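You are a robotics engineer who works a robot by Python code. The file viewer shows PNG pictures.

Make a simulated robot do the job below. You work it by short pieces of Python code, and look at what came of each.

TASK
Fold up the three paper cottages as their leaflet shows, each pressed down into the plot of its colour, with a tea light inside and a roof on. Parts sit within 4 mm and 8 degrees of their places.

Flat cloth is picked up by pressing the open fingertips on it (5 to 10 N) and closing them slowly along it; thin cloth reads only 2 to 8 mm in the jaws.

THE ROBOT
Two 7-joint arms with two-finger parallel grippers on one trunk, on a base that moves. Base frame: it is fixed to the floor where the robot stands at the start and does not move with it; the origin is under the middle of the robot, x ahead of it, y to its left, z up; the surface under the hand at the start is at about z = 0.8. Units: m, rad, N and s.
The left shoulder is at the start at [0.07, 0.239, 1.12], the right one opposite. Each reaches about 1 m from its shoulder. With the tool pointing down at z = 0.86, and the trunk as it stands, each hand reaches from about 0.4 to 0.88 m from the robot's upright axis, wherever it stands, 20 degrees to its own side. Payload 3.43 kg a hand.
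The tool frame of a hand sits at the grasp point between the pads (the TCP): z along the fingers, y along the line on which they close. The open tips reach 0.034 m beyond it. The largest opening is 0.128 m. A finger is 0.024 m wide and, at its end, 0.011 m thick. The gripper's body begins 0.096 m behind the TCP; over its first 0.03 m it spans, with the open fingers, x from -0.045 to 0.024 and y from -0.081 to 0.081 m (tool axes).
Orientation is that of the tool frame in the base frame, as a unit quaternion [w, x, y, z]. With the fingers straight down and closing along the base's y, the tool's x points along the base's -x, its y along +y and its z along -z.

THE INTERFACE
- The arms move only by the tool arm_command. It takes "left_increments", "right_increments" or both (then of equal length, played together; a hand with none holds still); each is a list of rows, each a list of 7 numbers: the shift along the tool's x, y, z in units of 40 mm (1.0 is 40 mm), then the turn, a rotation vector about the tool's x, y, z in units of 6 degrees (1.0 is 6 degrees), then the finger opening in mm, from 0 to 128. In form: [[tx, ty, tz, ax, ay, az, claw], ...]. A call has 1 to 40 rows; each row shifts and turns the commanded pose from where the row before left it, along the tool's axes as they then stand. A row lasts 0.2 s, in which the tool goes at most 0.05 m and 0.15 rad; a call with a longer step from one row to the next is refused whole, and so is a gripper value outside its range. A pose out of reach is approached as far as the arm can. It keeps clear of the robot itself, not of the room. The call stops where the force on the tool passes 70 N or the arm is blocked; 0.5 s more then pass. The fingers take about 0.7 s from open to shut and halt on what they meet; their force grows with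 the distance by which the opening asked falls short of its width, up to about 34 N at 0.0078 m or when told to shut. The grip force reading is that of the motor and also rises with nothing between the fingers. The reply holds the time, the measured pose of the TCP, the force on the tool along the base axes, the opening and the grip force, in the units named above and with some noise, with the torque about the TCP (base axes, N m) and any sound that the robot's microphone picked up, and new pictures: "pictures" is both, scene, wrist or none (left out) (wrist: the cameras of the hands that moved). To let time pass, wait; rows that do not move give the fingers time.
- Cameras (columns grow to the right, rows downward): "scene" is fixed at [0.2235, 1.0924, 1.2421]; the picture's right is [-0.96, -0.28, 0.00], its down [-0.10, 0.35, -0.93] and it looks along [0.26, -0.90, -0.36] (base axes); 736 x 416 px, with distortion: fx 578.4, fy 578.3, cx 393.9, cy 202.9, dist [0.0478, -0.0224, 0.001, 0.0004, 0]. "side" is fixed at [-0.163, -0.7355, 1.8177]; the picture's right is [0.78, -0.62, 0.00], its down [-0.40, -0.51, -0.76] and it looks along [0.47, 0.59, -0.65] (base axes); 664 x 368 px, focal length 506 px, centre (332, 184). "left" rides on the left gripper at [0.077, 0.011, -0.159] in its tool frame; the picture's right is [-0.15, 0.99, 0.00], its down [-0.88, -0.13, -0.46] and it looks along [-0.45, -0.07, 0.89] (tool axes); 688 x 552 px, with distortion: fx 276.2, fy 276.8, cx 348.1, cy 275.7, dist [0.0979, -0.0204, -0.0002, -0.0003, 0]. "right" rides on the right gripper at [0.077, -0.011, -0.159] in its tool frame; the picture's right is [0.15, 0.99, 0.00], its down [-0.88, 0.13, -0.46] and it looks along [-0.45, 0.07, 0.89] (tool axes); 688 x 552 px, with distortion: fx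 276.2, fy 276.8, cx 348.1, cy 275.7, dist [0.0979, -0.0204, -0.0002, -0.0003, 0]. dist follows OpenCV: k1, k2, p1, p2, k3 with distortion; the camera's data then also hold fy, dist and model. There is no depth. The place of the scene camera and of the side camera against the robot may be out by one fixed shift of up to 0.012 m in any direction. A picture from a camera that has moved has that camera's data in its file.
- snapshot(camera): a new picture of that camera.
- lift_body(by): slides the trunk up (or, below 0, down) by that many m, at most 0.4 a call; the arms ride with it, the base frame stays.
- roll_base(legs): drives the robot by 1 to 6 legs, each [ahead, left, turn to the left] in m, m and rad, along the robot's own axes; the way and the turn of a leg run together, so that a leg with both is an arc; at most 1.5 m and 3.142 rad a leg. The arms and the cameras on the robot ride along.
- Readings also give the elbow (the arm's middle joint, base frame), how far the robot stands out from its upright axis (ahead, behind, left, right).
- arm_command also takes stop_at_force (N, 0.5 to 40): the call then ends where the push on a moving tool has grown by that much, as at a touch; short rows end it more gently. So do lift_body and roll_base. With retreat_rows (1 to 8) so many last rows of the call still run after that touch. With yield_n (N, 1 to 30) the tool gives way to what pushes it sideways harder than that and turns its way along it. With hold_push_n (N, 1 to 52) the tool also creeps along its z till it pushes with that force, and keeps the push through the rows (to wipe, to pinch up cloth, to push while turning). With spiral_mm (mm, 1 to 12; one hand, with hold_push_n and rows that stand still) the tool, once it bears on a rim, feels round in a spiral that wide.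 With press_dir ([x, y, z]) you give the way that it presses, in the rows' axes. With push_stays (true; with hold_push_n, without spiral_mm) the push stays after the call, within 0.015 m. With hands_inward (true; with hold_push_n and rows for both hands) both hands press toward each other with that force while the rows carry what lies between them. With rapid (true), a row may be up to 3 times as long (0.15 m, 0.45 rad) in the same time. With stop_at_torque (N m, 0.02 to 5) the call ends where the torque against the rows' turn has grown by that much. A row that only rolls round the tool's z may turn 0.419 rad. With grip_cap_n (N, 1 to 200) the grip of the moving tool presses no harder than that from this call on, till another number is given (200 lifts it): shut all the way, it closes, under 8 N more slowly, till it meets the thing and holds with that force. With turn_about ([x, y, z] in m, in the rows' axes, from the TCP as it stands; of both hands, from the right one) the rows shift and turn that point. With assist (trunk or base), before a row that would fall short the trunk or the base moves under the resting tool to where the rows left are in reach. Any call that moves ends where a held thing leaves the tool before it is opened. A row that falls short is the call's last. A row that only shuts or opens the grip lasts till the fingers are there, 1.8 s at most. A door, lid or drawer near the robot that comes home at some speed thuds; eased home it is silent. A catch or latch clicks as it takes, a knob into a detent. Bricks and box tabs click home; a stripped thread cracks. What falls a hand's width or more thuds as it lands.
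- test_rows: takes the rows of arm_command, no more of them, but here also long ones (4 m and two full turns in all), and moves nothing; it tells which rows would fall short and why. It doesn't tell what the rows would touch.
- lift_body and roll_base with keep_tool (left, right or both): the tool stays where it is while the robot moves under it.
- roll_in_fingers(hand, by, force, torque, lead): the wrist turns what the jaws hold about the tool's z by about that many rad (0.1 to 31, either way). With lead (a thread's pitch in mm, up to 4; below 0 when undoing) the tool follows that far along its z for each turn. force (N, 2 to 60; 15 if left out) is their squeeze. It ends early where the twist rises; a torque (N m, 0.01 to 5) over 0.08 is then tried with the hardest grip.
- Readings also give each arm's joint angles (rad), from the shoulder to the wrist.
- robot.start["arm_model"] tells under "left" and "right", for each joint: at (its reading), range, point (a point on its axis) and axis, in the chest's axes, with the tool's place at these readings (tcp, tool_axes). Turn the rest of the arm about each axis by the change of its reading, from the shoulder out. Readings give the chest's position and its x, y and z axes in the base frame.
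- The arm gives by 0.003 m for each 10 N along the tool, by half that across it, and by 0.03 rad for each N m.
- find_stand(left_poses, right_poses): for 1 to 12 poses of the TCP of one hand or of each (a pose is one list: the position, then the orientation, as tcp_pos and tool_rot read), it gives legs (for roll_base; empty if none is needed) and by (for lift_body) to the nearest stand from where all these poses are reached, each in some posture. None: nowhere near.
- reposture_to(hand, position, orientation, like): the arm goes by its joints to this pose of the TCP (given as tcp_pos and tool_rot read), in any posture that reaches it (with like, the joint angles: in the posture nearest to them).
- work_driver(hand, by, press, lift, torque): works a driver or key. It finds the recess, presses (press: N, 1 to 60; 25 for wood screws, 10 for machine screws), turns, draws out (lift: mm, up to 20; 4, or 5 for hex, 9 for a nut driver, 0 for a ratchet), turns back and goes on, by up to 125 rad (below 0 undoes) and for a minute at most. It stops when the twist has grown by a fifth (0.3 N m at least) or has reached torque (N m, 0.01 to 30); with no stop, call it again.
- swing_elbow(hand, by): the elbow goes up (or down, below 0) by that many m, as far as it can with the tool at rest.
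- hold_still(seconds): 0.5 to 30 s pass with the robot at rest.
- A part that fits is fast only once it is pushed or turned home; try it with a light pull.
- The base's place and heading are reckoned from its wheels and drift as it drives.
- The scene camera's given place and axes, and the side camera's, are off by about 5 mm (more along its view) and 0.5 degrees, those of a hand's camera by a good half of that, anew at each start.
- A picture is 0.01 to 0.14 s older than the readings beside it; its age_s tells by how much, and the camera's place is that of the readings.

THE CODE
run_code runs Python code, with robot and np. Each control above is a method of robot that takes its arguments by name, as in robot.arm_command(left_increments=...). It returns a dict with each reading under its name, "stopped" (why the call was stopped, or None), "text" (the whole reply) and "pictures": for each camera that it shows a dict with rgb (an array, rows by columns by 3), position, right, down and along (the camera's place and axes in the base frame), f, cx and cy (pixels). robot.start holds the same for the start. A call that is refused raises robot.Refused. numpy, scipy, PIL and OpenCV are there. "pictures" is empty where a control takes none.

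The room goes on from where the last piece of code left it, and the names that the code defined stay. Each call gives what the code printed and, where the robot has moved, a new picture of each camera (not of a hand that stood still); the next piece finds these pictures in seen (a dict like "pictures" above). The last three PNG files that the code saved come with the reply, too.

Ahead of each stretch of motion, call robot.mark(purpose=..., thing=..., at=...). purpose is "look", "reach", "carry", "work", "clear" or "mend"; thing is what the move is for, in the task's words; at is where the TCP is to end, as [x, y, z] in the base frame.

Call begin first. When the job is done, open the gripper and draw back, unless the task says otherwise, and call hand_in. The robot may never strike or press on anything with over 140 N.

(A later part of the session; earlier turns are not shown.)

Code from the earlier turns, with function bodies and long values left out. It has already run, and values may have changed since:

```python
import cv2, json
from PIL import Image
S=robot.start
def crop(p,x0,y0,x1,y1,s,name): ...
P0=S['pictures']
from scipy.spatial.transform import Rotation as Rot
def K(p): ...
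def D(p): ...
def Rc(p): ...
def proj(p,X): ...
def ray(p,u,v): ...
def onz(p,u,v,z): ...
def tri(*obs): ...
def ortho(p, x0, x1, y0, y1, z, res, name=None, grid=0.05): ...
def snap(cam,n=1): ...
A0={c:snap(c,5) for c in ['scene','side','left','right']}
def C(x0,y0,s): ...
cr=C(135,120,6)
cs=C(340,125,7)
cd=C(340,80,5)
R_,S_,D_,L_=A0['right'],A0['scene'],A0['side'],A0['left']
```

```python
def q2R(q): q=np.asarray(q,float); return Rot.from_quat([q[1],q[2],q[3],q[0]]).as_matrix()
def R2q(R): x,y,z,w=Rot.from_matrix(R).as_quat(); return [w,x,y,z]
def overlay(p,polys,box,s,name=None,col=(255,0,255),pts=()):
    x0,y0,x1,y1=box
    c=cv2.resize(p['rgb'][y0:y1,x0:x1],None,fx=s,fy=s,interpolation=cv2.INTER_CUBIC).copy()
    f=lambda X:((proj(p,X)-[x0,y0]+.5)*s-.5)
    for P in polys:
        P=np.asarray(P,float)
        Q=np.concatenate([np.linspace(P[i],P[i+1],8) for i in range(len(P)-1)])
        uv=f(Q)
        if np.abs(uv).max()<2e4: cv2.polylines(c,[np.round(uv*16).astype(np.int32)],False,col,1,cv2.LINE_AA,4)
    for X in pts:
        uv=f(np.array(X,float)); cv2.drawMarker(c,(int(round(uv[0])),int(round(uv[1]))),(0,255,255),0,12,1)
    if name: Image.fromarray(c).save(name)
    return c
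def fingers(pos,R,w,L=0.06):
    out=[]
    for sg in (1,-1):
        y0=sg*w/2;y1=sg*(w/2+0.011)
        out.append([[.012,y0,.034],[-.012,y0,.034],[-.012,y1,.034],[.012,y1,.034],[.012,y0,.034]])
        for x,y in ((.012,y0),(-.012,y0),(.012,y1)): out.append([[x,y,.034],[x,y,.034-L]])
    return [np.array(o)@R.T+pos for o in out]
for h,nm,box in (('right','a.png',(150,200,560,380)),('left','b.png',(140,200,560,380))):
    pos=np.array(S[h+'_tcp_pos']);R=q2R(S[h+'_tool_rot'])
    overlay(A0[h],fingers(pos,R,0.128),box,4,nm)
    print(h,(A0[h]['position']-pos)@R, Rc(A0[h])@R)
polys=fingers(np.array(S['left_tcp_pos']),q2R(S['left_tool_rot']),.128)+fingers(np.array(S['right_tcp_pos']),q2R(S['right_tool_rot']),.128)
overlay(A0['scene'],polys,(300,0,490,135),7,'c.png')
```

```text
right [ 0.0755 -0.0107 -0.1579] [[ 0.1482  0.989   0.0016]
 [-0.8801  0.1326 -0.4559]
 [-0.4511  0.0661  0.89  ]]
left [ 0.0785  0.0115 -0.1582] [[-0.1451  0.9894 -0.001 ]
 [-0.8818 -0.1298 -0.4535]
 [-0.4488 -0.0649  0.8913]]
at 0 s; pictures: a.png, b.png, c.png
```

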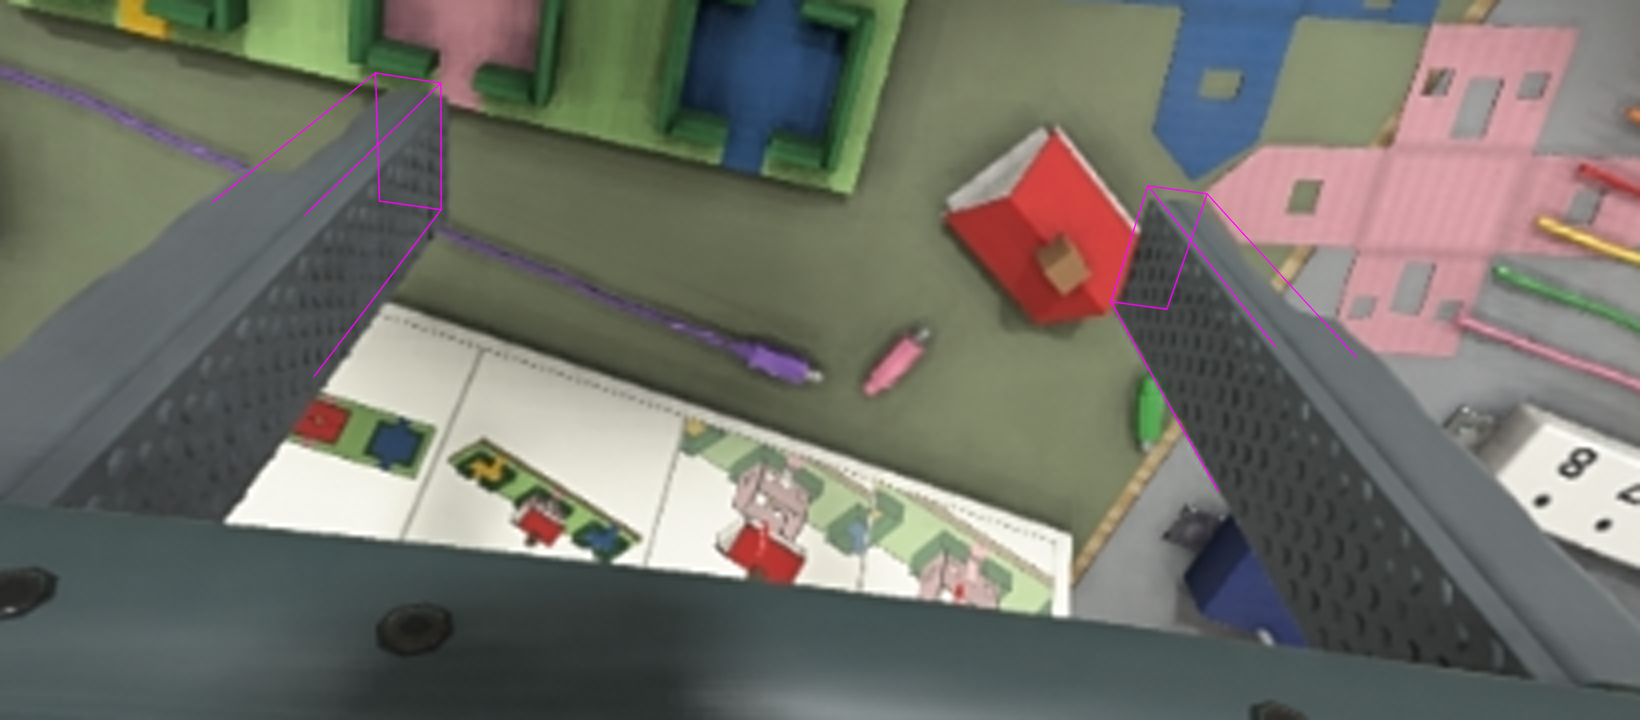

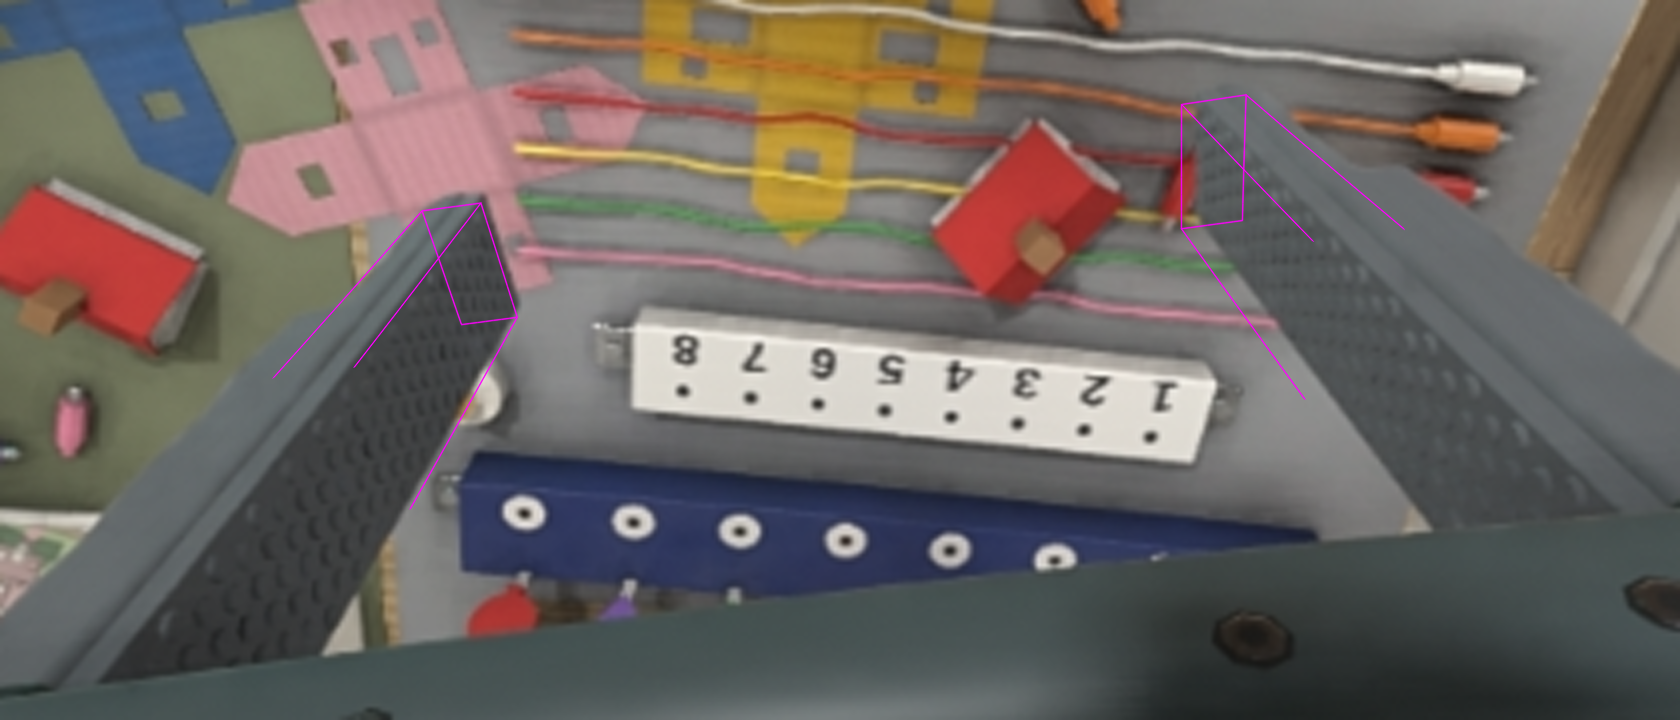

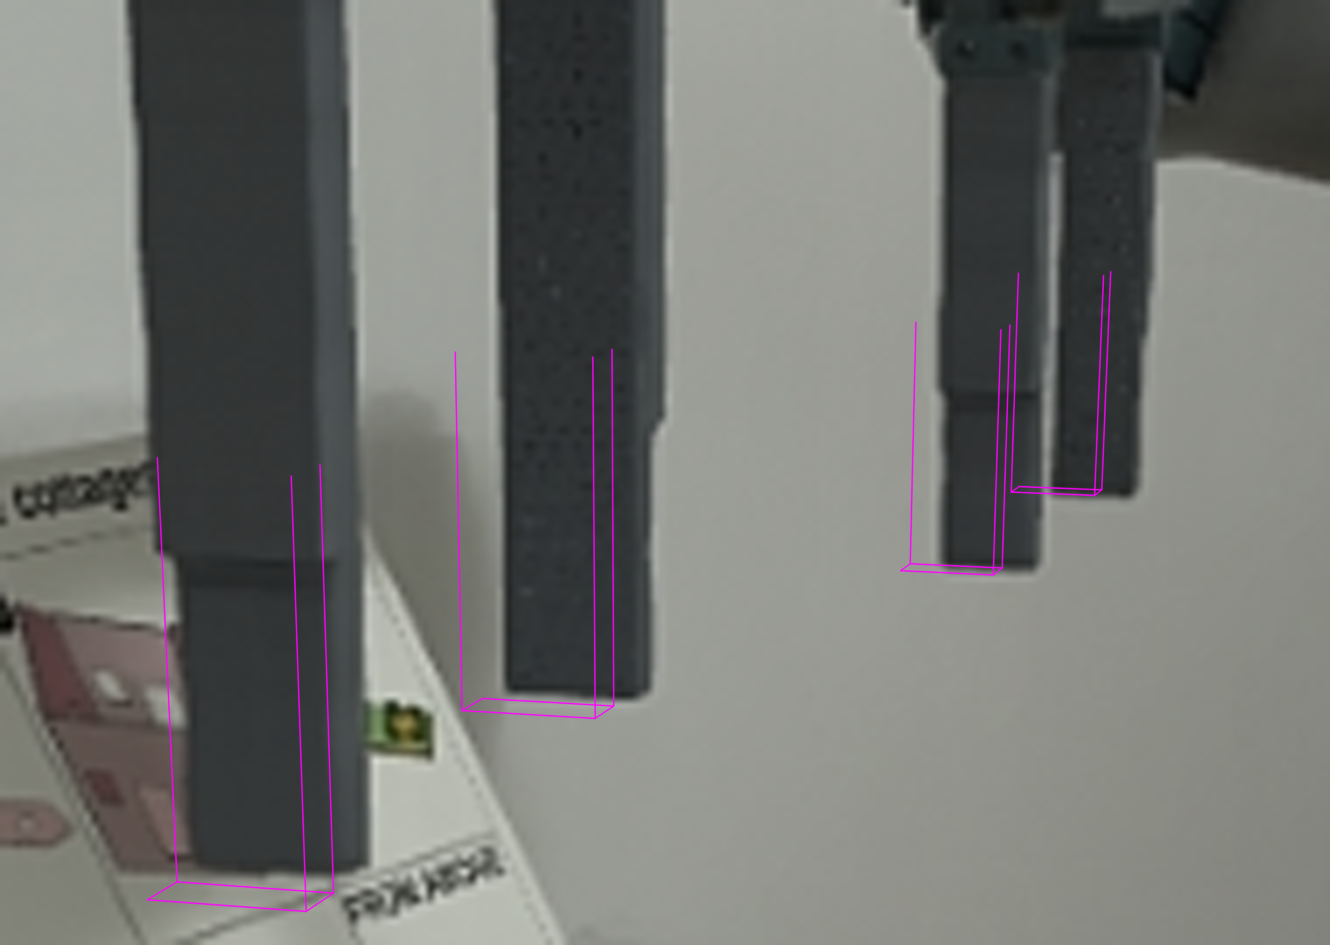

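```python
from scipy.optimize import least_squares
AM=S['arm_model']
def rodr(a,t):
    a=np.asarray(a,float);a=a/np.linalg.norm(a);Kx=np.array([[0,-a[2],a[1]],[a[2],0,-a[0]],[-a[1],a[0],0]])
    return np.eye(3)+np.sin(t)*Kx+(1-np.cos(t))*Kx@Kx
def fk(h,q,full=False):
    m=AM[h];R=np.eye(3);t=np.zeros(3);pts=[];axs=[]
    for i in range(7):
        p=np.array(m['point'][i]);a=np.array(m['axis'][i]);pts.append(R@p+t);axs.append(R@a)
        Ri=rodr(a,q[i]-m['at'][i]); t=t+R@(p-Ri@p); R=R@Ri
    Rt=R@np.array(m['tool_axes']).T; pt=R@np.array(m['tcp'])+t
    return (pt,Rt,np.array(pts),np.array(axs)) if full else (pt,Rt)
def Rz(a): return rodr([0,0,1],a)
rad=np.radians;deg=np.degrees
Rdown=np.diag([-1.,1,-1])
def RD(yaw,pitch=0,roll=0):
    # yaw about z (deg); pitch: fingers tip forward (deg from vertical); roll about the tool z
    return Rz(rad(yaw))@rodr([0,1,0],-rad(pitch))@Rdown@Rz(rad(roll))
print(RD(0,55))
print(onz(A0['scene'],618,182,0.9), [ (lambda d:A0['scene']['position']+d*(y-A0['scene']['position'][1])/d[1])(ray(A0['scene'],u,v)) for u,v,y in ((618,170,0.1),(630,188,0.13),(630,60,0.1))])
for u,v in ((420,112),(498,98),(688,130),(530,0)): print('desk',[onz(A0['left'],u,v,z) for z in (0.0,0.75,0.8)])
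for u,v in ((40,0),(75,85),(160,125),(245,120),(270,60)): print('base',[onz(A0['left'],u,v,z) for z in (0.1,0.25)])
for u,v in ((165,133),(160,60),(0,190)): print('desk side',[onz(A0['side'],u,v,z) for z in (0.75,0.8,0.9)])
ortho(A0['side'],-0.6,1.0,-0.6,1.5,0.8,0.0015,'a.png',0.1)
crop(A0['scene'],480,0,736,416,3,'b.png')
```

```text
[[-0.5736  0.      0.8192]
 [ 0.      1.      0.    ]
 [-0.8192  0.     -0.5736]]
[0.1118 0.0383 0.9   ] [array([0.1211, 0.1   , 0.9409]), array([0.1022, 0.13  , 0.9213]), array([0.1279, 0.1   , 1.1199])]
desk [array([0.3384, 0.7968, 0.    ]), array([0.3504, 0.63  , 0.75  ]), array([0.3512, 0.6189, 0.8   ])]
desk [array([0.3442, 1.0871, 0.    ]), array([0.3528, 0.7522, 0.75  ]), array([0.3534, 0.7299, 0.8   ])]
desk [array([0.5803, 1.7961, 0.    ]), array([0.4522, 1.0506, 0.75  ]), array([0.4436, 1.0009, 0.8   ])]
desk [array([ 0.0913,  1.1533, -0.    ]), array([0.2464, 0.7801, 0.75  ]), array([0.2567, 0.7552, 0.8   ])]
base [array([-0.0896, -0.3611,  0.1   ]), array([-0.0332, -0.2519,  0.25  ])]
base [array([ 0.1155, -0.3873,  0.1   ]), array([ 0.146 , -0.2748,  0.25  ])]
base [array([ 0.2545, -0.1687,  0.1   ]), array([ 0.2676, -0.0837,  0.25  ])]
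base [array([0.2739, 0.1382, 0.1   ]), array([0.2846, 0.1847, 0.25  ])]
base [array([0.1229, 0.2781, 0.1   ]), array([0.1525, 0.307 , 0.25  ])]
desk side [array([0.316 , 0.8527, 0.75  ]), array([0.2936, 0.7784, 0.8   ]), array([0.2487, 0.6296, 0.9   ])]
desk side [array([0.5468, 1.413 , 0.75  ]), array([0.5135, 1.3124, 0.8   ]), array([0.4471, 1.1112, 0.9   ])]
desk side [array([-0.2343,  0.8831,  0.75  ]), array([-0.2309,  0.8073,  0.8   ]), array([-0.2242,  0.6557,  0.9   ])]
at 0 s; pictures: a.png, b.png
```

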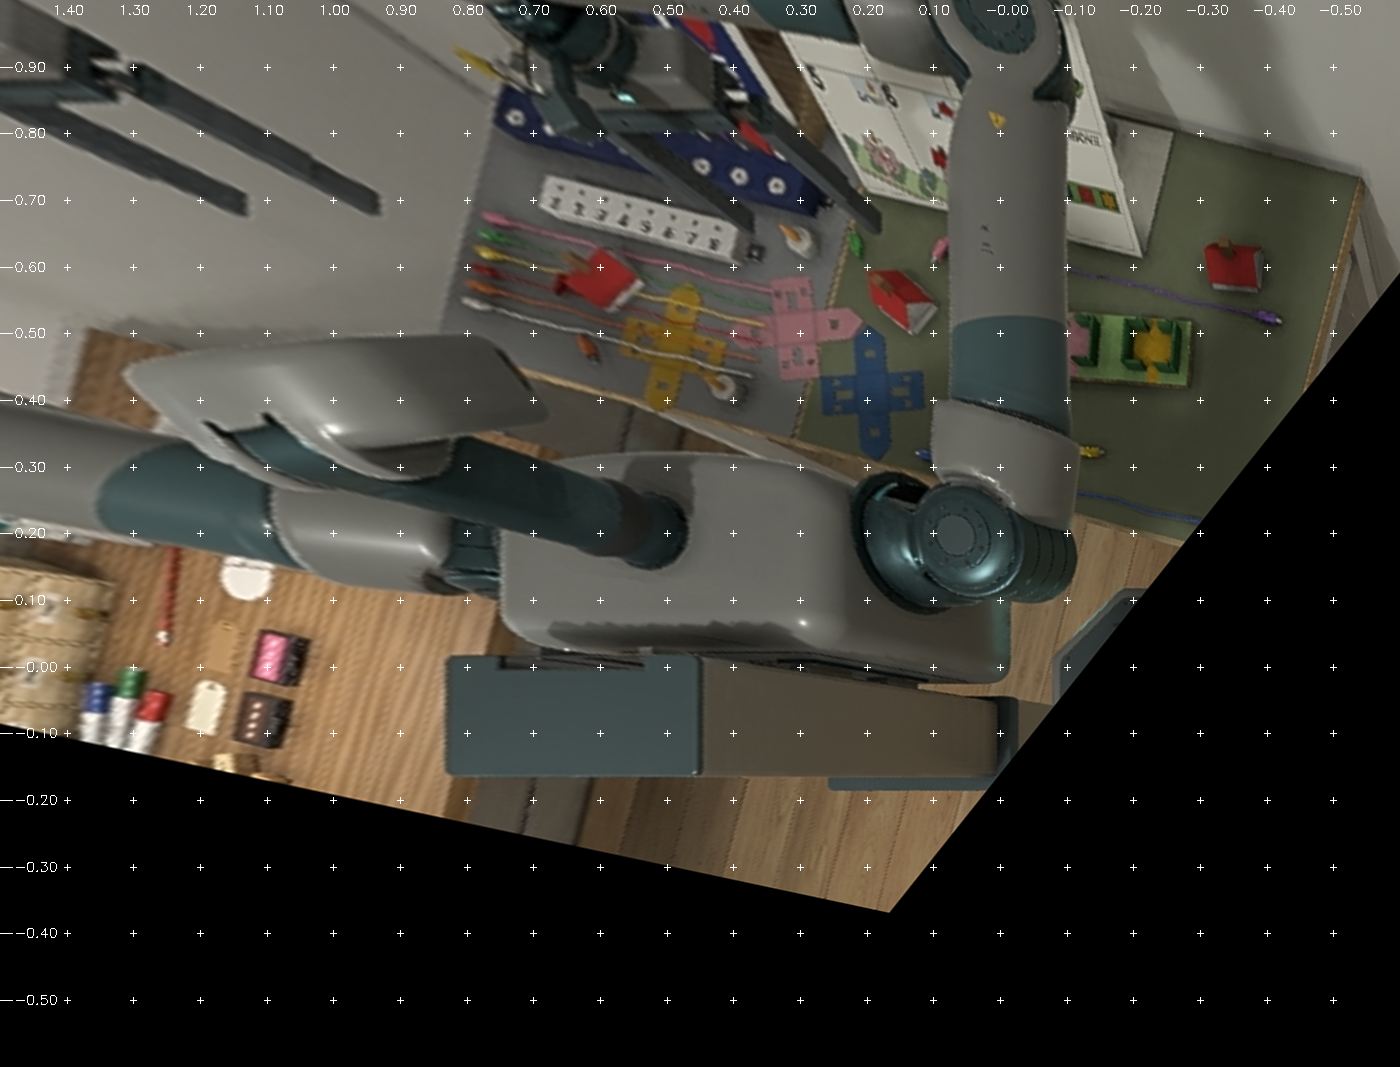

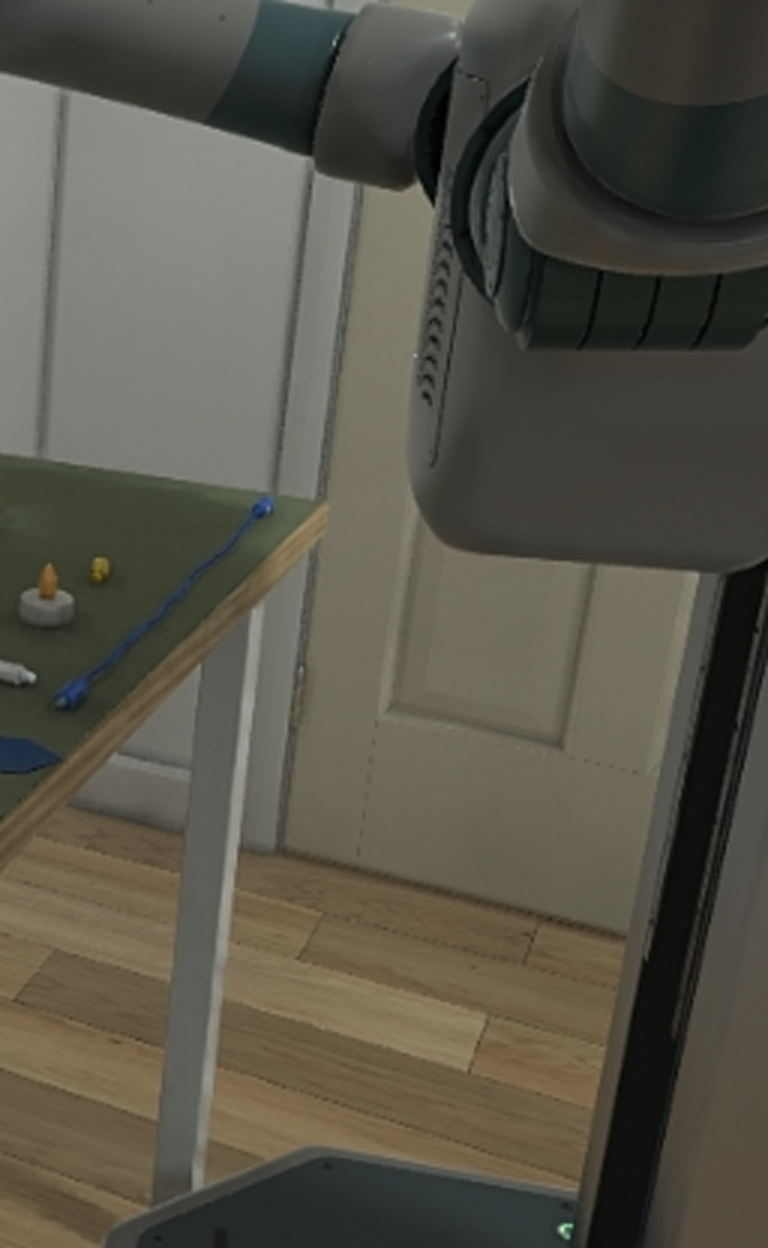

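```python
import time
def boxd(P,lo,hi):
    d=np.maximum(np.maximum(lo-P,P-hi),0); ins=np.minimum(np.max(np.maximum(lo-P,P-hi),-1),0)
    return np.linalg.norm(d,axis=-1)+ins
TL,TH=np.array([-0.06,-0.14,-0.2]),np.array([0.13,0.14,0.12])
def links(h,q):
    p,R,pts,ax=fk(h,q,True); sh,el,wr=pts[1],pts[3],pts[5]
    L=np.array([sh+(el-sh)*.5,sh+(el-sh)*.75,el,el+(wr-el)*.33,el+(wr-el)*.66,wr,p-R[:,2]*.15,p+R@[.07,0,-.16]])
    return p,R,L
def ik(h,pos,R,base,q0,wq=0.02):
    bx,by,bh,bz=base; Rb=Rz(bh); o=np.array([bx,by,1.118+bz])+Rb@[0.004,0,0]
    pl=Rb.T@(np.array(pos)-o); Rl=Rb.T@R; rg=np.array(AM[h]['range'])
    def res(q):
        p,Rt,L=links(h,q)
        e=Rot.from_matrix(Rl.T@Rt).as_rotvec()
        d=boxd(L,TL,TH)
        return np.r_[(p-pl)*100,e*20,np.maximum(0.25-np.minimum(q-rg[:,0],rg[:,1]-q),0)*1.5,np.maximum(0.10-d,0)*10,np.maximum(0.95-(L[:5,2]+o[2]),0)*5,(q-q0)*wq]
    r=least_squares(res,np.clip(q0,rg[:,0]+.01,rg[:,1]-.01),bounds=(rg[:,0],rg[:,1]),max_nfev=40)
    q=r.x;p,Rt,L=links(h,q)
    return q,dict(err=np.linalg.norm(p-pl),ang=np.linalg.norm(Rot.from_matrix(Rl.T@Rt).as_rotvec()),jm=np.minimum(q-rg[:,0],rg[:,1]-q).min(),cl=boxd(L,TL,TH).min(),el=Rb@L[2]+o)
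nT=np.array([np.cos(rad(-13.8)),np.sin(rad(-13.8)),0]);tT=np.array([-nT[1],nT[0],0]);E0=np.array([0.309,0.179,0.797])
def show(nm,q,i): print('%-10s'%nm,np.round(q,2),'err %.3f ang %.2f jm %.2f cl %.3f'%(i['err'],i['ang'],i['jm'],i['cl']),np.round(i['el'],2))
qL0=np.array(S['left_joint angles']);qR0=np.array(S['right_joint angles'])
def trial(base,st=0.1,beta=40):
    print('base',base); base=(base[0],base[1],rad(base[2]),base[3])
    E=E0+tT*st; RB=RD(-13.8,90-beta); q=qL0
    for nm,p,R in (('B back',E-nT*0.07+[0,0,-.03]-RB[:,2]*.034,RB),('B low',E+[0,0,-.03]-RB[:,2]*.034,RB),('B high',E+[0,0,.035]-RB[:,2]*.034,RB),('tl2',[.41,.39,.85],RD(0)),('roof3',[.58,.57,.87],RD(0)),('plotB',[.49,0,.93],RD(0))):
        q,i=ik('left',p,R,base,q);show(nm,q,i)
    q=qR0
    for nm,p,R in (('blue',[.41,.185,.83],RD(0)),('stn',E+[0,0,.034],RD(-13.8)),('pink',[.51,.3,.83],RD(70)),('yellow',[.475,.48,.83],RD(-14)),('plotY',[.47,-.245,.84],RD(-95)),('roof2',[.59,-.38,.87],RD(0)),('tl3',[.63,.27,.85],RD(0)),('tl1',[.345,-.047,.85],RD(0))):
        q,i=ik('right',p,R,base,q);show(nm,q,i)
t=time.time()
trial((-0.12,0.1,25,0.0),0.15);trial((-0.1,0.05,15,0.0),0.22);print(time.time()-t)
```

```text
base (-0.12, 0.1, 25, 0.0)
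B back     [-1.15  2.57  0.42  2.51  2.86  0.73 -0.96] err 0.056 ang 0.21 jm 0.00 cl 0.234 [0.06 0.69 1.24]
B low      [-1.15  2.57  0.51  2.38  2.86  0.58 -0.92] err 0.077 ang 0.24 jm 0.00 cl 0.235 [0.07 0.69 1.24]
B high     [-1.15  2.57  0.57  2.44  2.86  0.7  -0.93] err 0.043 ang 0.23 jm 0.00 cl 0.234 [0.07 0.69 1.25]
tl2        [-1.15  2.57  0.95  1.99  1.72 -0.78  0.85] err 0.077 ang 0.32 jm 0.00 cl 0.231 [0.07 0.68 1.26]
roof3      [-1.15  2.57  0.87  1.54  1.91 -0.7   0.36] err 0.115 ang 0.45 jm 0.00 cl 0.232 [0.07 0.68 1.25]
plotB      [-1.15  2.57  1.22  2.22  1.63 -0.46  1.23] err 0.310 ang 0.83 jm 0.00 cl 0.229 [0.07 0.68 1.26]
blue       [ 1.3   0.64 -1.38  2.05 -1.74  1.7  -1.32] err 0.000 ang 0.00 jm 0.31 cl 0.243 [ 0.46 -0.15  1.03]
stn        [ 1.33  0.27 -1.42  1.87 -1.77  1.72 -0.9 ] err 0.000 ang 0.00 jm 0.29 cl 0.202 [0.45 0.01 1.02]
pink       [ 1.56  0.38 -1.69  1.5  -1.57  1.44 -2.81] err 0.000 ang 0.00 jm 0.19 cl 0.218 [ 0.47 -0.03  1.11]
yellow     [ 1.53 -0.08 -1.68  0.93 -1.53  1.47 -1.45] err 0.000 ang 0.00 jm 0.32 cl 0.163 [0.4  0.15 1.1 ]
plotY      [ 1.57  1.64 -1.69  2.07 -1.63  1.47 -0.62] err 0.000 ang 0.00 jm 0.44 cl 0.316 [ 0.23 -0.48  1.11]
roof2      [ 1.6   1.56 -1.64  1.46 -1.57  1.54 -2.8 ] err 0.000 ang 0.00 jm 0.20 cl 0.315 [ 0.26 -0.46  1.12]
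tl3        [ 1.54  0.37 -1.62  1.11 -1.56  1.51 -1.96] err 0.000 ang 0.00 jm 0.50 cl 0.216 [ 0.47 -0.03  1.11]
tl1        [ 1.95  1.22 -2.15  2.51 -1.65  1.34 -1.44] err 0.003 ang 0.02 jm 0.00 cl 0.233 [ 0.36 -0.37  1.17]
base (-0.1, 0.05, 15, 0.0)
B back     [ 0.29  1.29 -0.88  2.51  0.3  -0.82  0.92] err 0.004 ang 0.02 jm 0.00 cl 0.266 [-0.14  0.7   0.99]
B low      [ 0.67  1.14 -1.17  2.42  0.35 -0.92  0.95] err 0.000 ang 0.00 jm 0.09 cl 0.278 [-0.06  0.7   0.97]
B high     [ 0.84  1.18 -1.16  2.5   0.53 -1.01  0.94] err 0.000 ang 0.00 jm 0.01 cl 0.278 [-0.05  0.71  1.  ]
tl2        [ 1.33  0.69 -1.32  1.87  1.42 -1.71  0.88] err 0.000 ang 0.00 jm 0.30 cl 0.247 [0.17 0.63 1.04]
roof3      [ 1.47  0.48 -1.35  0.84  1.39 -1.64  0.08] err 0.000 ang 0.00 jm 0.36 cl 0.226 [0.24 0.56 1.09]
plotB      [ 1.66 -0.18 -1.57  1.27  1.66 -1.59  1.19] err 0.000 ang 0.00 jm 0.22 cl 0.150 [0.33 0.3  1.16]
blue       [ 1.36  0.3  -1.45  1.85 -1.75  1.68 -1.35] err 0.000 ang 0.00 jm 0.33 cl 0.205 [ 0.45 -0.15  1.04]
stn        [ 1.45 -0.2  -1.57  1.3  -1.68  1.57 -1.13] err 0.000 ang 0.00 jm 0.20 cl 0.148 [0.4  0.06 1.07]
pink       [ 1.53  0.01 -1.67  1.2  -1.57  1.47 -2.91] err 0.000 ang 0.00 jm 0.09 cl 0.175 [ 0.44 -0.03  1.1 ]
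yellow     [ 1.47 -0.4  -1.57  0.66 -1.66  1.43 -1.58] err 0.017 ang 0.10 jm 0.00 cl 0.126 [0.35 0.12 1.08]
plotY      [ 1.57  1.3  -1.7   2.09 -1.63  1.46 -0.44] err 0.000 ang 0.00 jm 0.43 cl 0.304 [ 0.27 -0.52  1.11]
roof2      [ 1.65  1.29 -1.71  1.53 -1.55  1.51 -2.64] err 0.000 ang 0.00 jm 0.37 cl 0.303 [ 0.28 -0.51  1.13]
tl3        [ 1.55 -0.06 -1.67  0.7  -1.51  1.5  -2.12] err 0.000 ang 0.00 jm 0.34 cl 0.166 [0.43 0.   1.11]
tl1        [ 1.61  0.85 -1.74  2.43 -1.66  1.46 -1.3 ] err 0.000 ang 0.00 jm 0.08 cl 0.210 [ 0.4  -0.38  1.13]
8.451813697814941
at 0 s; pictures: none, as the robot has not moved
```

```python
PH=np.linspace(0,2*np.pi,48,endpoint=False)
def geo(h,pos,R,base):
    bx,by,bh,bz=base; Rb=Rz(bh); o=np.array([bx,by,1.118+bz]); sg=1 if h=='left' else -1
    p=Rb.T@(np.array(pos)-o); z=Rb.T@R[:,2]; W=p-z*.236; Sh=np.array([.07,sg*.239,0]); d=np.linalg.norm(W-Sh)
    m0=min(d-0.31,0.755-d)/0.05
    if m0<0: return m0
    a,b=.43,.338; u=(W-Sh)/d; x=(a*a-b*b+d*d)/(2*d); r=np.sqrt(max(a*a-x*x,0)); e1=np.cross(u,[0,0,1.]);e1/=np.linalg.norm(e1);e2=np.cross(u,e1)
    El=Sh+u*x+r*(np.outer(np.cos(PH),e1)+np.outer(np.sin(PH),e2))
    f=(W-El)/b; bend=np.arccos(np.clip(f@z,-1,1)); up=(El-Sh)/a
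    pts=np.stack([Sh+(El-Sh)*.5,El,El+(W-El)*.33,El+(W-El)*.66,El*0+W,El*0+p+Rb.T@R@[.07,0,-.16]],1)
    cl=boxd(pts,TL,TH).min(1); Ew=El@Rb.T+o
    over=((Ew-E0)@nT>-0.1)|(Ew[:,1]>0.68)
    m=np.min([(2.0-bend)/.25,(sg*up[:,1]+.3)/.2,(cl-.06)/.04,np.where(over,(Ew[:,2]-.95)/.05,9),(0.6-up[:,2])/.2],0)
    return min(m0,m.max())
def sets(asg,st,beta):
    E=E0+tT*st; RB=RD(-13.8,90-beta); V=RD(0)
    B=[(E-nT*0.06+[0,0,-.035]-RB[:,2]*.034,RB),(E+[0,0,-.025]-RB[:,2]*.034,RB),(E+[0,0,.035]-RB[:,2]*.034,RB)]
    A=[([.41,.185,.83],V),(E+[0,0,.034],V),([.51,.3,.83],V),([.475,.48,.83],V)]
    Rr=[([.47,-.245,.84],V),([.47,-.245,.95],V),([.59,-.38,.87],V),([.345,-.047,.85],V),([.55,.13,.87],V),(E+[0,0,.08],V)]
    Ll=[([.41,.39,.85],V),([.58,.57,.87],V),([.49,0,.93],V),([.63,.27,.85],V)]
    return (A+Ll,B+Rr) if asg==1 else (B+Ll,A+Rr)
out=[]
for asg in (1,2):
  for st in (0.03,0.12,0.2):
    Ls,Rs=sets(asg,st,45)
    for bx in (-0.22,-0.18,-0.14,-0.1,-0.06):
      for by in (-0.05,0.0,0.05,0.1,0.15,0.2):
        for bh in (-20,-10,0,10,20,30):
          for bz in (0,0.08):
            b=(bx,by,rad(bh),bz); m=9
            for h,Ps in (('left',Ls),('right',Rs)):
                for p,R in Ps:
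                    m=min(m,geo(h,p,R,b))
                    if m<-0.6:break
                if m<-0.6:break
            out.append((round(m,2),asg,st,bx,by,bh,bz))
for asg in (1,2): print(*sorted([o for o in out if o[1]==asg],reverse=True)[:8],sep='\n')
```

```text
(np.float64(0.06), 1, 0.03, -0.14, 0.15, 0, 0.08)
(np.float64(0.05), 1, 0.03, -0.1, 0.2, 0, 0.08)
(np.float64(0.01), 1, 0.03, -0.18, 0.1, 0, 0.08)
(np.float64(-0.0), 1, 0.03, -0.1, 0.15, 0, 0.08)
(np.float64(-0.06), 1, 0.03, -0.18, 0.15, 0, 0)
(np.float64(-0.1), 1, 0.12, -0.14, 0.2, 0, 0.08)
(np.float64(-0.1), 1, 0.03, -0.14, 0.2, 0, 0.08)
(np.float64(-0.1), 1, 0.03, -0.14, 0.1, 10, 0.08)
(np.float64(-0.18), 2, 0.03, -0.14, 0.2, 0, 0.08)
(np.float64(-0.21), 2, 0.12, -0.14, 0.2, 0, 0.08)
(np.float64(-0.22), 2, 0.2, -0.14, 0.2, 0, 0.08)
(np.float64(-0.25), 2, 0.03, -0.1, 0.2, 20, 0)
(np.float64(-0.33), 2, 0.2, -0.1, 0.05, 20, 0)
(np.float64(-0.35), 2, 0.2, -0.1, 0.1, 10, 0.08)
(np.float64(-0.36), 2, 0.2, -0.1, 0.05, 20, 0.08)
(np.float64(-0.36), 2, 0.12, -0.1, 0.05, 20, 0.08)
at 0 s; pictures: none, as the robot has not moved
```

```python
def trial1(base,st=0.03,beta=35):
    print('base',base,'beta',beta); base=(base[0],base[1],rad(base[2]),base[3])
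    E=E0+tT*st; RB=RD(-13.8,90-beta); q=qR0
    for nm,p,R in (('over',E+[0,0,.12],RD(-13.8)),('B high',E+[0,0,.035]-RB[:,2]*.034,RB),('B low',E+[0,0,-.025]-RB[:,2]*.034,RB),('B back',E-nT*0.075+[0,0,-.03]-RB[:,2]*.034,RB),('pinch',E+[0,0,.06],RD(-13.8)),('plotB',[.49,0,.9],RD(-95)),('plotY',[.47,-.245,.84],RD(-95)),('roof2',[.59,-.38,.87],RD(-95)),('tl1',[.345,-.047,.85],RD(-95))):
        q,i=ik('right',p,R,base,q);show(nm,q,i)
    q=np.array([1.4,.7,-1.3,1.8,1.5,-1.6,0.])
    for nm,p,R in (('blue',[.41,.185,.83],RD(93)),('stn',E+[0,0,.034],RD(76)),('pink',[.51,.3,.83],RD(6)),('yellow',[.475,.48,.83],RD(76)),('tl2',[.41,.39,.85],RD(85)),('roof3',[.58,.57,.87],RD(45)),('plotB',[.49,0,.93],RD(0)),('tl3',[.63,.27,.85],RD(0))):
        q,i=ik('left',p,R,base,q);show(nm,q,i)
trial1((-0.16,0.15,0,0.05));trial1((-0.2,0.12,0,0.0))
```

```text
base (-0.16, 0.15, 0, 0.05) beta 35
over       [ 1.41  0.16 -1.43  1.9  -1.69  1.73 -1.18] err 0.000 ang 0.00 jm 0.28 cl 0.190 [ 0.33 -0.13  1.1 ]
B high     [ 1.66 -0.35 -2.2   2.12 -2.19  1.87 -0.32] err 0.000 ang 0.00 jm 0.06 cl 0.128 [0.3  0.08 1.19]
B low      [ 1.51 -0.34 -2.29  2.02 -2.32  1.89 -0.35] err 0.000 ang 0.00 jm 0.06 cl 0.134 [0.3  0.07 1.12]
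B back     [ 1.41 -0.4  -2.24  2.07 -2.28  2.01 -0.28] err 0.006 ang 0.05 jm 0.00 cl 0.076 [0.29 0.1  1.09]
pinch      [ 1.45  0.16 -1.65  1.88 -1.71  1.52 -1.18] err 0.000 ang 0.00 jm 0.49 cl 0.191 [ 0.34 -0.13  1.12]
plotB      [ 1.51  0.52 -1.56  1.58 -1.62  1.55 -0.42] err 0.000 ang 0.00 jm 0.46 cl 0.234 [ 0.3  -0.28  1.15]
plotY      [ 1.42  0.94 -1.6   1.58 -1.66  1.43 -0.84] err 0.000 ang 0.00 jm 0.58 cl 0.275 [ 0.18 -0.42  1.13]
roof2      [ 1.47  0.71 -1.55  0.71 -1.59  1.49 -1.49] err 0.000 ang 0.00 jm 0.52 cl 0.253 [ 0.25 -0.35  1.13]
tl1        [ 1.57  0.75 -1.81  2.1  -1.7   1.36 -0.12] err 0.000 ang 0.00 jm 0.41 cl 0.258 [ 0.24 -0.36  1.16]
blue       [ 1.1   0.32 -1.21  1.74  1.16 -1.83  2.91] err 0.000 ang 0.00 jm 0.10 cl 0.195 [0.29 0.49 0.99]
stn        [ 1.12  0.43 -1.32  2.06  1.23 -1.8   2.87] err 0.000 ang 0.00 jm 0.13 cl 0.210 [0.28 0.54 1.  ]
pink       [ 1.28  0.48 -1.37  1.47  1.31 -1.61  1.06] err 0.000 ang 0.00 jm 0.40 cl 0.222 [0.29 0.56 1.06]
yellow     [ 1.14  0.82 -1.18  1.61  1.29 -1.65  2.05] err 0.000 ang 0.00 jm 0.36 cl 0.257 [0.2  0.68 1.05]
tl2        [ 1.12  0.76 -1.17  1.89  1.29 -1.74  2.52] err 0.000 ang 0.00 jm 0.27 cl 0.251 [0.21 0.66 1.04]
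roof3      [ 1.31  0.7  -1.21  1.05  1.31 -1.64  1.09] err 0.000 ang 0.00 jm 0.37 cl 0.248 [0.25 0.64 1.09]
plotB      [ 1.51 -0.14 -1.46  1.04  1.46 -1.64  1.17] err 0.000 ang 0.00 jm 0.26 cl 0.155 [0.33 0.3  1.15]
tl3        [ 1.42  0.18 -1.49  0.77  1.43 -1.51  0.59] err 0.000 ang 0.00 jm 0.50 cl 0.190 [0.33 0.43 1.11]
base (-0.2, 0.12, 0, 0.0) beta 35
over       [ 1.5   0.08 -1.4   1.71 -1.61  1.75 -1.28] err 0.000 ang 0.00 jm 0.26 cl 0.183 [ 0.3  -0.12  1.1 ]
B high     [ 1.75 -0.3  -2.08  2.03 -2.15  1.83 -0.5 ] err 0.000 ang 0.00 jm 0.10 cl 0.137 [0.27 0.03 1.17]
B low      [ 1.6  -0.31 -2.16  1.96 -2.28  1.85 -0.5 ] err 0.000 ang 0.00 jm 0.09 cl 0.139 [0.27 0.03 1.11]
B back     [ 1.5  -0.4  -2.12  2.01 -2.23  2.01 -0.4 ] err 0.002 ang 0.01 jm 0.00 cl 0.099 [0.25 0.07 1.08]
pinch      [ 1.47  0.09 -1.52  1.71 -1.66  1.63 -1.29] err 0.000 ang 0.00 jm 0.38 cl 0.183 [ 0.3  -0.13  1.08]
plotB      [ 1.52  0.41 -1.45  1.39 -1.63  1.67 -0.5 ] err 0.000 ang 0.00 jm 0.34 cl 0.221 [ 0.28 -0.26  1.1 ]
plotY      [ 1.43  0.84 -1.46  1.47 -1.66  1.57 -0.85] err 0.000 ang 0.00 jm 0.44 cl 0.265 [ 0.18 -0.42  1.08]
roof2      [ 1.53  0.5  -1.47  0.35 -1.67  1.57 -1.63] err 0.000 ang 0.00 jm 0.31 cl 0.231 [ 0.26 -0.3   1.11]
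tl1        [ 1.46  0.67 -1.51  1.98 -1.65  1.6  -0.18] err 0.000 ang 0.00 jm 0.41 cl 0.249 [ 0.22 -0.36  1.08]
blue       [ 1.26  0.37 -1.26  1.66  1.3  -1.78  2.84] err 0.000 ang 0.00 jm 0.17 cl 0.209 [0.26 0.48 1.  ]
stn        [ 1.26  0.5  -1.33  2.01  1.36 -1.76  2.78] err 0.000 ang 0.00 jm 0.22 cl 0.224 [0.25 0.53 1.01]
pink       [ 1.38  0.48 -1.38  1.33  1.39 -1.63  0.94] err 0.000 ang 0.00 jm 0.38 cl 0.224 [0.26 0.53 1.05]
yellow     [ 1.3   0.81 -1.26  1.45  1.37 -1.66  1.93] err 0.000 ang 0.00 jm 0.35 cl 0.258 [0.18 0.65 1.04]
tl2        [ 1.29  0.79 -1.25  1.76  1.4  -1.73  2.42] err 0.000 ang 0.00 jm 0.28 cl 0.256 [0.19 0.64 1.04]
roof3      [ 1.47  0.59 -1.31  0.71  1.36 -1.64  0.88] err 0.000 ang 0.00 jm 0.37 cl 0.238 [0.24 0.57 1.09]
plotB      [ 1.58 -0.13 -1.42  0.91  1.49 -1.69  1.03] err 0.000 ang 0.00 jm 0.27 cl 0.156 [0.29 0.27 1.13]
tl3        [ 1.51  0.03 -1.46  0.33  1.45 -1.55  0.3 ] err 0.000 ang 0.00 jm 0.30 cl 0.175 [0.3  0.34 1.1 ]
at 0 s; pictures: none, as the robot has not moved
```

```python
def tipP(E,u,w,RB,v=0):
    # TCP such that the upper tip corner is at (u,v,w); upper side is tool -x
    return E+nT*u+tT*v+[0,0,w]-RB@[-0.012,0,0.034]
def trial2(base,st=0.025,beta=38):
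    b=(base[0],base[1],rad(base[2]),base[3]);E=E0+tT*st; RB=RD(-13.8,90-beta); q=np.array([1.5,-.3,-2.2,2,-2.2,1.85,-.35]);o=[]
    for p in (tipP(E,-.005,.03,RB),tipP(E,-.052,-.04,RB),tipP(E,-.055,.03,RB)):
        q,i=ik('right',p,RB,b,q);o.append('jm %.2f cl %.3f|'%(i['jm'],i['cl']))
    print(base,beta,*o,np.round(q,2),'roof2 %.2f tl3 %.2f plotB(L) %.2f'%(geo('right',[.59,-.38,.87],RD(0),b),geo('left',[.63,.27,.85],RD(0),b),geo('left',[.49,0,.93],RD(0),b)))
for b in ((-.18,.2,0,.03),(-.18,.2,-8,.03),(-.2,.25,0,.03),(-.2,.25,-8,0.03),(-.22,.2,0,0.03),(-.18,.2,0,.12),(-.2,.16,-10,.03),(-.17,.22,8,.03)): trial2(b)
```

```text
(-0.18, 0.2, 0, 0.03) 38 jm 0.17 cl 0.142| jm 0.07 cl 0.103| jm 0.05 cl 0.094| [ 1.71 -0.35 -2.22  2.29 -2.12  1.87 -0.16] roof2 -0.50 tl3 -0.13 plotB(L) -0.49
(-0.18, 0.2, -8, 0.03) 38 jm 0.12 cl 0.132| jm 0.04 cl 0.092| jm 0.01 cl 0.083| [ 1.66 -0.39 -2.16  2.22 -2.2   1.89 -0.32] roof2 -1.05 tl3 0.55 plotB(L) 0.69
(-0.2, 0.25, 0, 0.03) 38 jm 0.19 cl 0.158| jm 0.13 cl 0.122| jm 0.13 cl 0.114| [ 1.74 -0.26 -2.3   2.38 -2.2   1.83 -0.13] roof2 -1.31 tl3 -0.77 plotB(L) -0.70
(-0.2, 0.25, -8, 0.03) 38 jm 0.23 cl 0.154| jm 0.14 cl 0.117| jm 0.12 cl 0.109| [ 1.7  -0.29 -2.23  2.31 -2.28  1.85 -0.31] roof2 -1.84 tl3 -0.08 plotB(L) -0.04
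(-0.22, 0.2, 0, 0.03) 38 jm 0.24 cl 0.155| jm 0.14 cl 0.141| jm 0.14 cl 0.134| [ 1.71 -0.26 -2.22  2.23 -2.19  1.83 -0.29] roof2 -1.22 tl3 -0.91 plotB(L) -0.43
(-0.18, 0.2, 0, 0.12) 38 jm 0.16 cl 0.148| jm 0.07 cl 0.134| jm 0.08 cl 0.108| [ 1.46 -0.32 -2.36  2.14 -2.32  1.92 -0.21] roof2 -0.69 tl3 -0.38 plotB(L) -0.54
(-0.2, 0.16, -10, 0.03) 38 jm 0.09 cl 0.138| jm 0.02 cl 0.101| jm 0.00 cl 0.092| [ 1.58 -0.4  -2.08  2.08 -2.27  1.92 -0.52] roof2 -1.26 tl3 0.48 plotB(L) 1.20
(-0.17, 0.22, 8, 0.03) 38 jm 0.13 cl 0.135| jm 0.09 cl 0.098| jm 0.09 cl 0.089| [ 1.73 -0.32 -2.3   2.42 -2.04  1.86  0.07] roof2 -0.04 tl3 -0.72 plotB(L) -0.48
at 0 s; pictures: none, as the robot has not moved
```

```python
LOG=[]
ST={}
def upd(r,show=True):
    for k,v in r.items():
        if k not in('pictures','text'): ST[k]=v
    LOG.append(r)
    if show: print(r['text'])
    return r
upd(S,False)
robot.mark(purpose='reach',thing='blue paper cottage net',at=[0.23,0.21,1.10])
r=upd(robot.roll_base(legs=[[-0.21,0.21,0]]))
```

```text
t: 2.7
left_tcp_pos: [0.2283, 0.7063, 1.1369]
left_tool_rot: [-0.001, -0.001, 1.0, -0.001]
left_ft_force: [-0.2, -0.3, -0.6]
left_torque: [-0.01, 0.0, 0.07]
left_width: 0.1281
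left_finger_force: 0.1
left_joint angles: [-0.058, 2.098, 0.304, 1.869, 2.142, -1.616, 0.41]
left_elbow: [-0.0944, 0.8112, 1.3409]
right_tcp_pos: [0.2354, 0.2082, 1.1044]
right_tool_rot: [0.0, 0.0, 1.0, 0.0]
right_ft_force: [-0.7, 0.0, -0.8]
right_torque: [0.01, 0.01, 0.0]
right_width: 0.128
right_finger_force: 0.1
right_joint angles: [1.742, 0.227, -1.121, 1.941, -1.216, 1.953, -1.319]
right_elbow: [0.2758, -0.0972, 1.2076]
trunk travel left (down, up): [-0.6, 0.34]
robot x, y, heading: [-0.2077, 0.2078, 0.003]
stands out: [0.563, 0.299, 0.692, 0.379]
chest position: [-0.2033, 0.2081, 1.1194]
chest axes: [[1.0, 0.0025, -0.0035], [-0.0025, 1.0, -0.0014], [0.0035, 0.0014, 1.0]]
at 3 s; pictures: scene, right, left, side
```

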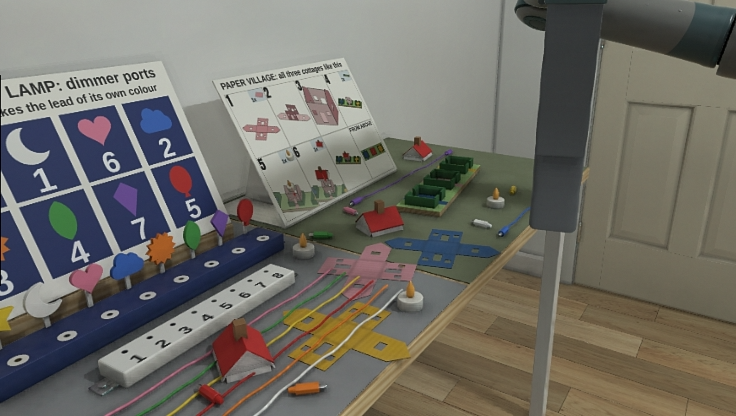

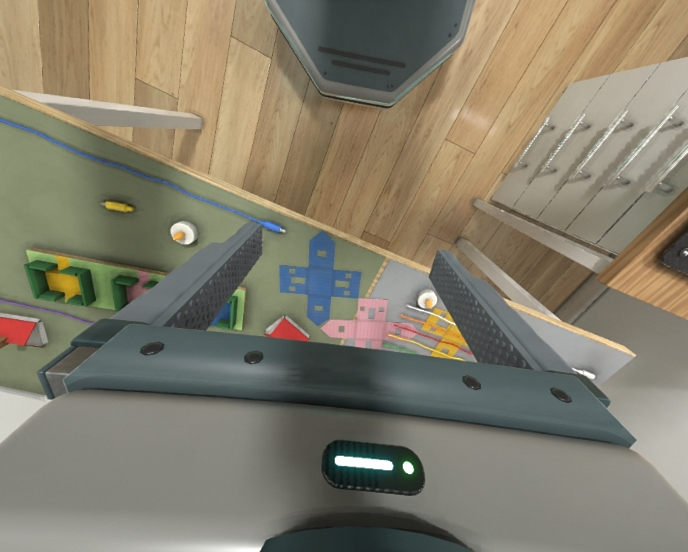

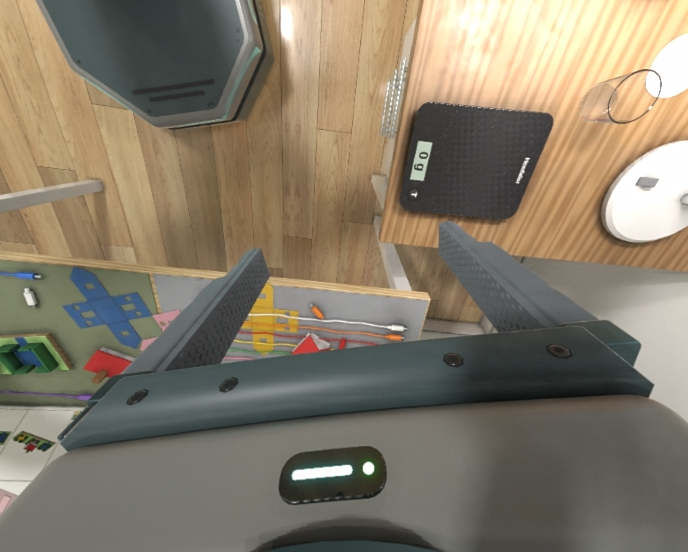

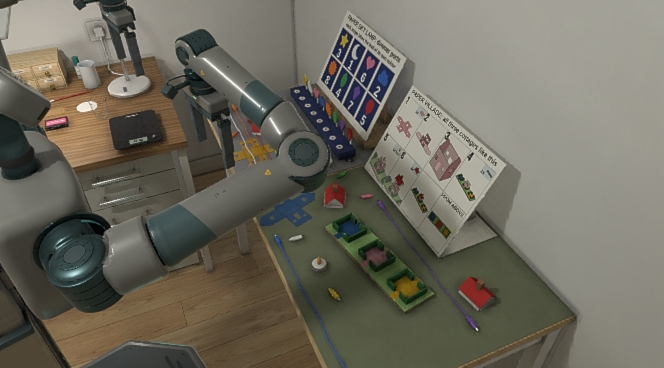

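```python
A1={c:snap(c,8) for c in ['scene','side','left','right']}
def warp(p,src,name,W=1400,H=900):
    M=cv2.getPerspectiveTransform(np.float32(src),np.float32([[0,0],[W,0],[W,H],[0,H]]))
    Image.fromarray(cv2.warpPerspective(p['rgb'],M,(W,H),flags=cv2.INTER_LANCZOS4)).save(name)
warp(A1['scene'],[[212,80],[343,58],[397,168],[285,226]],'a.png')
warp(A1['side'],[[412,85],[507,165],[439,257],[364,167]],'b.png')
ortho(A1['right'],0.25,0.6,-0.35,0.6,0.797,0.0006,'c.png')
```

```text
at 3 s; pictures: a.png, b.png, c.png
```

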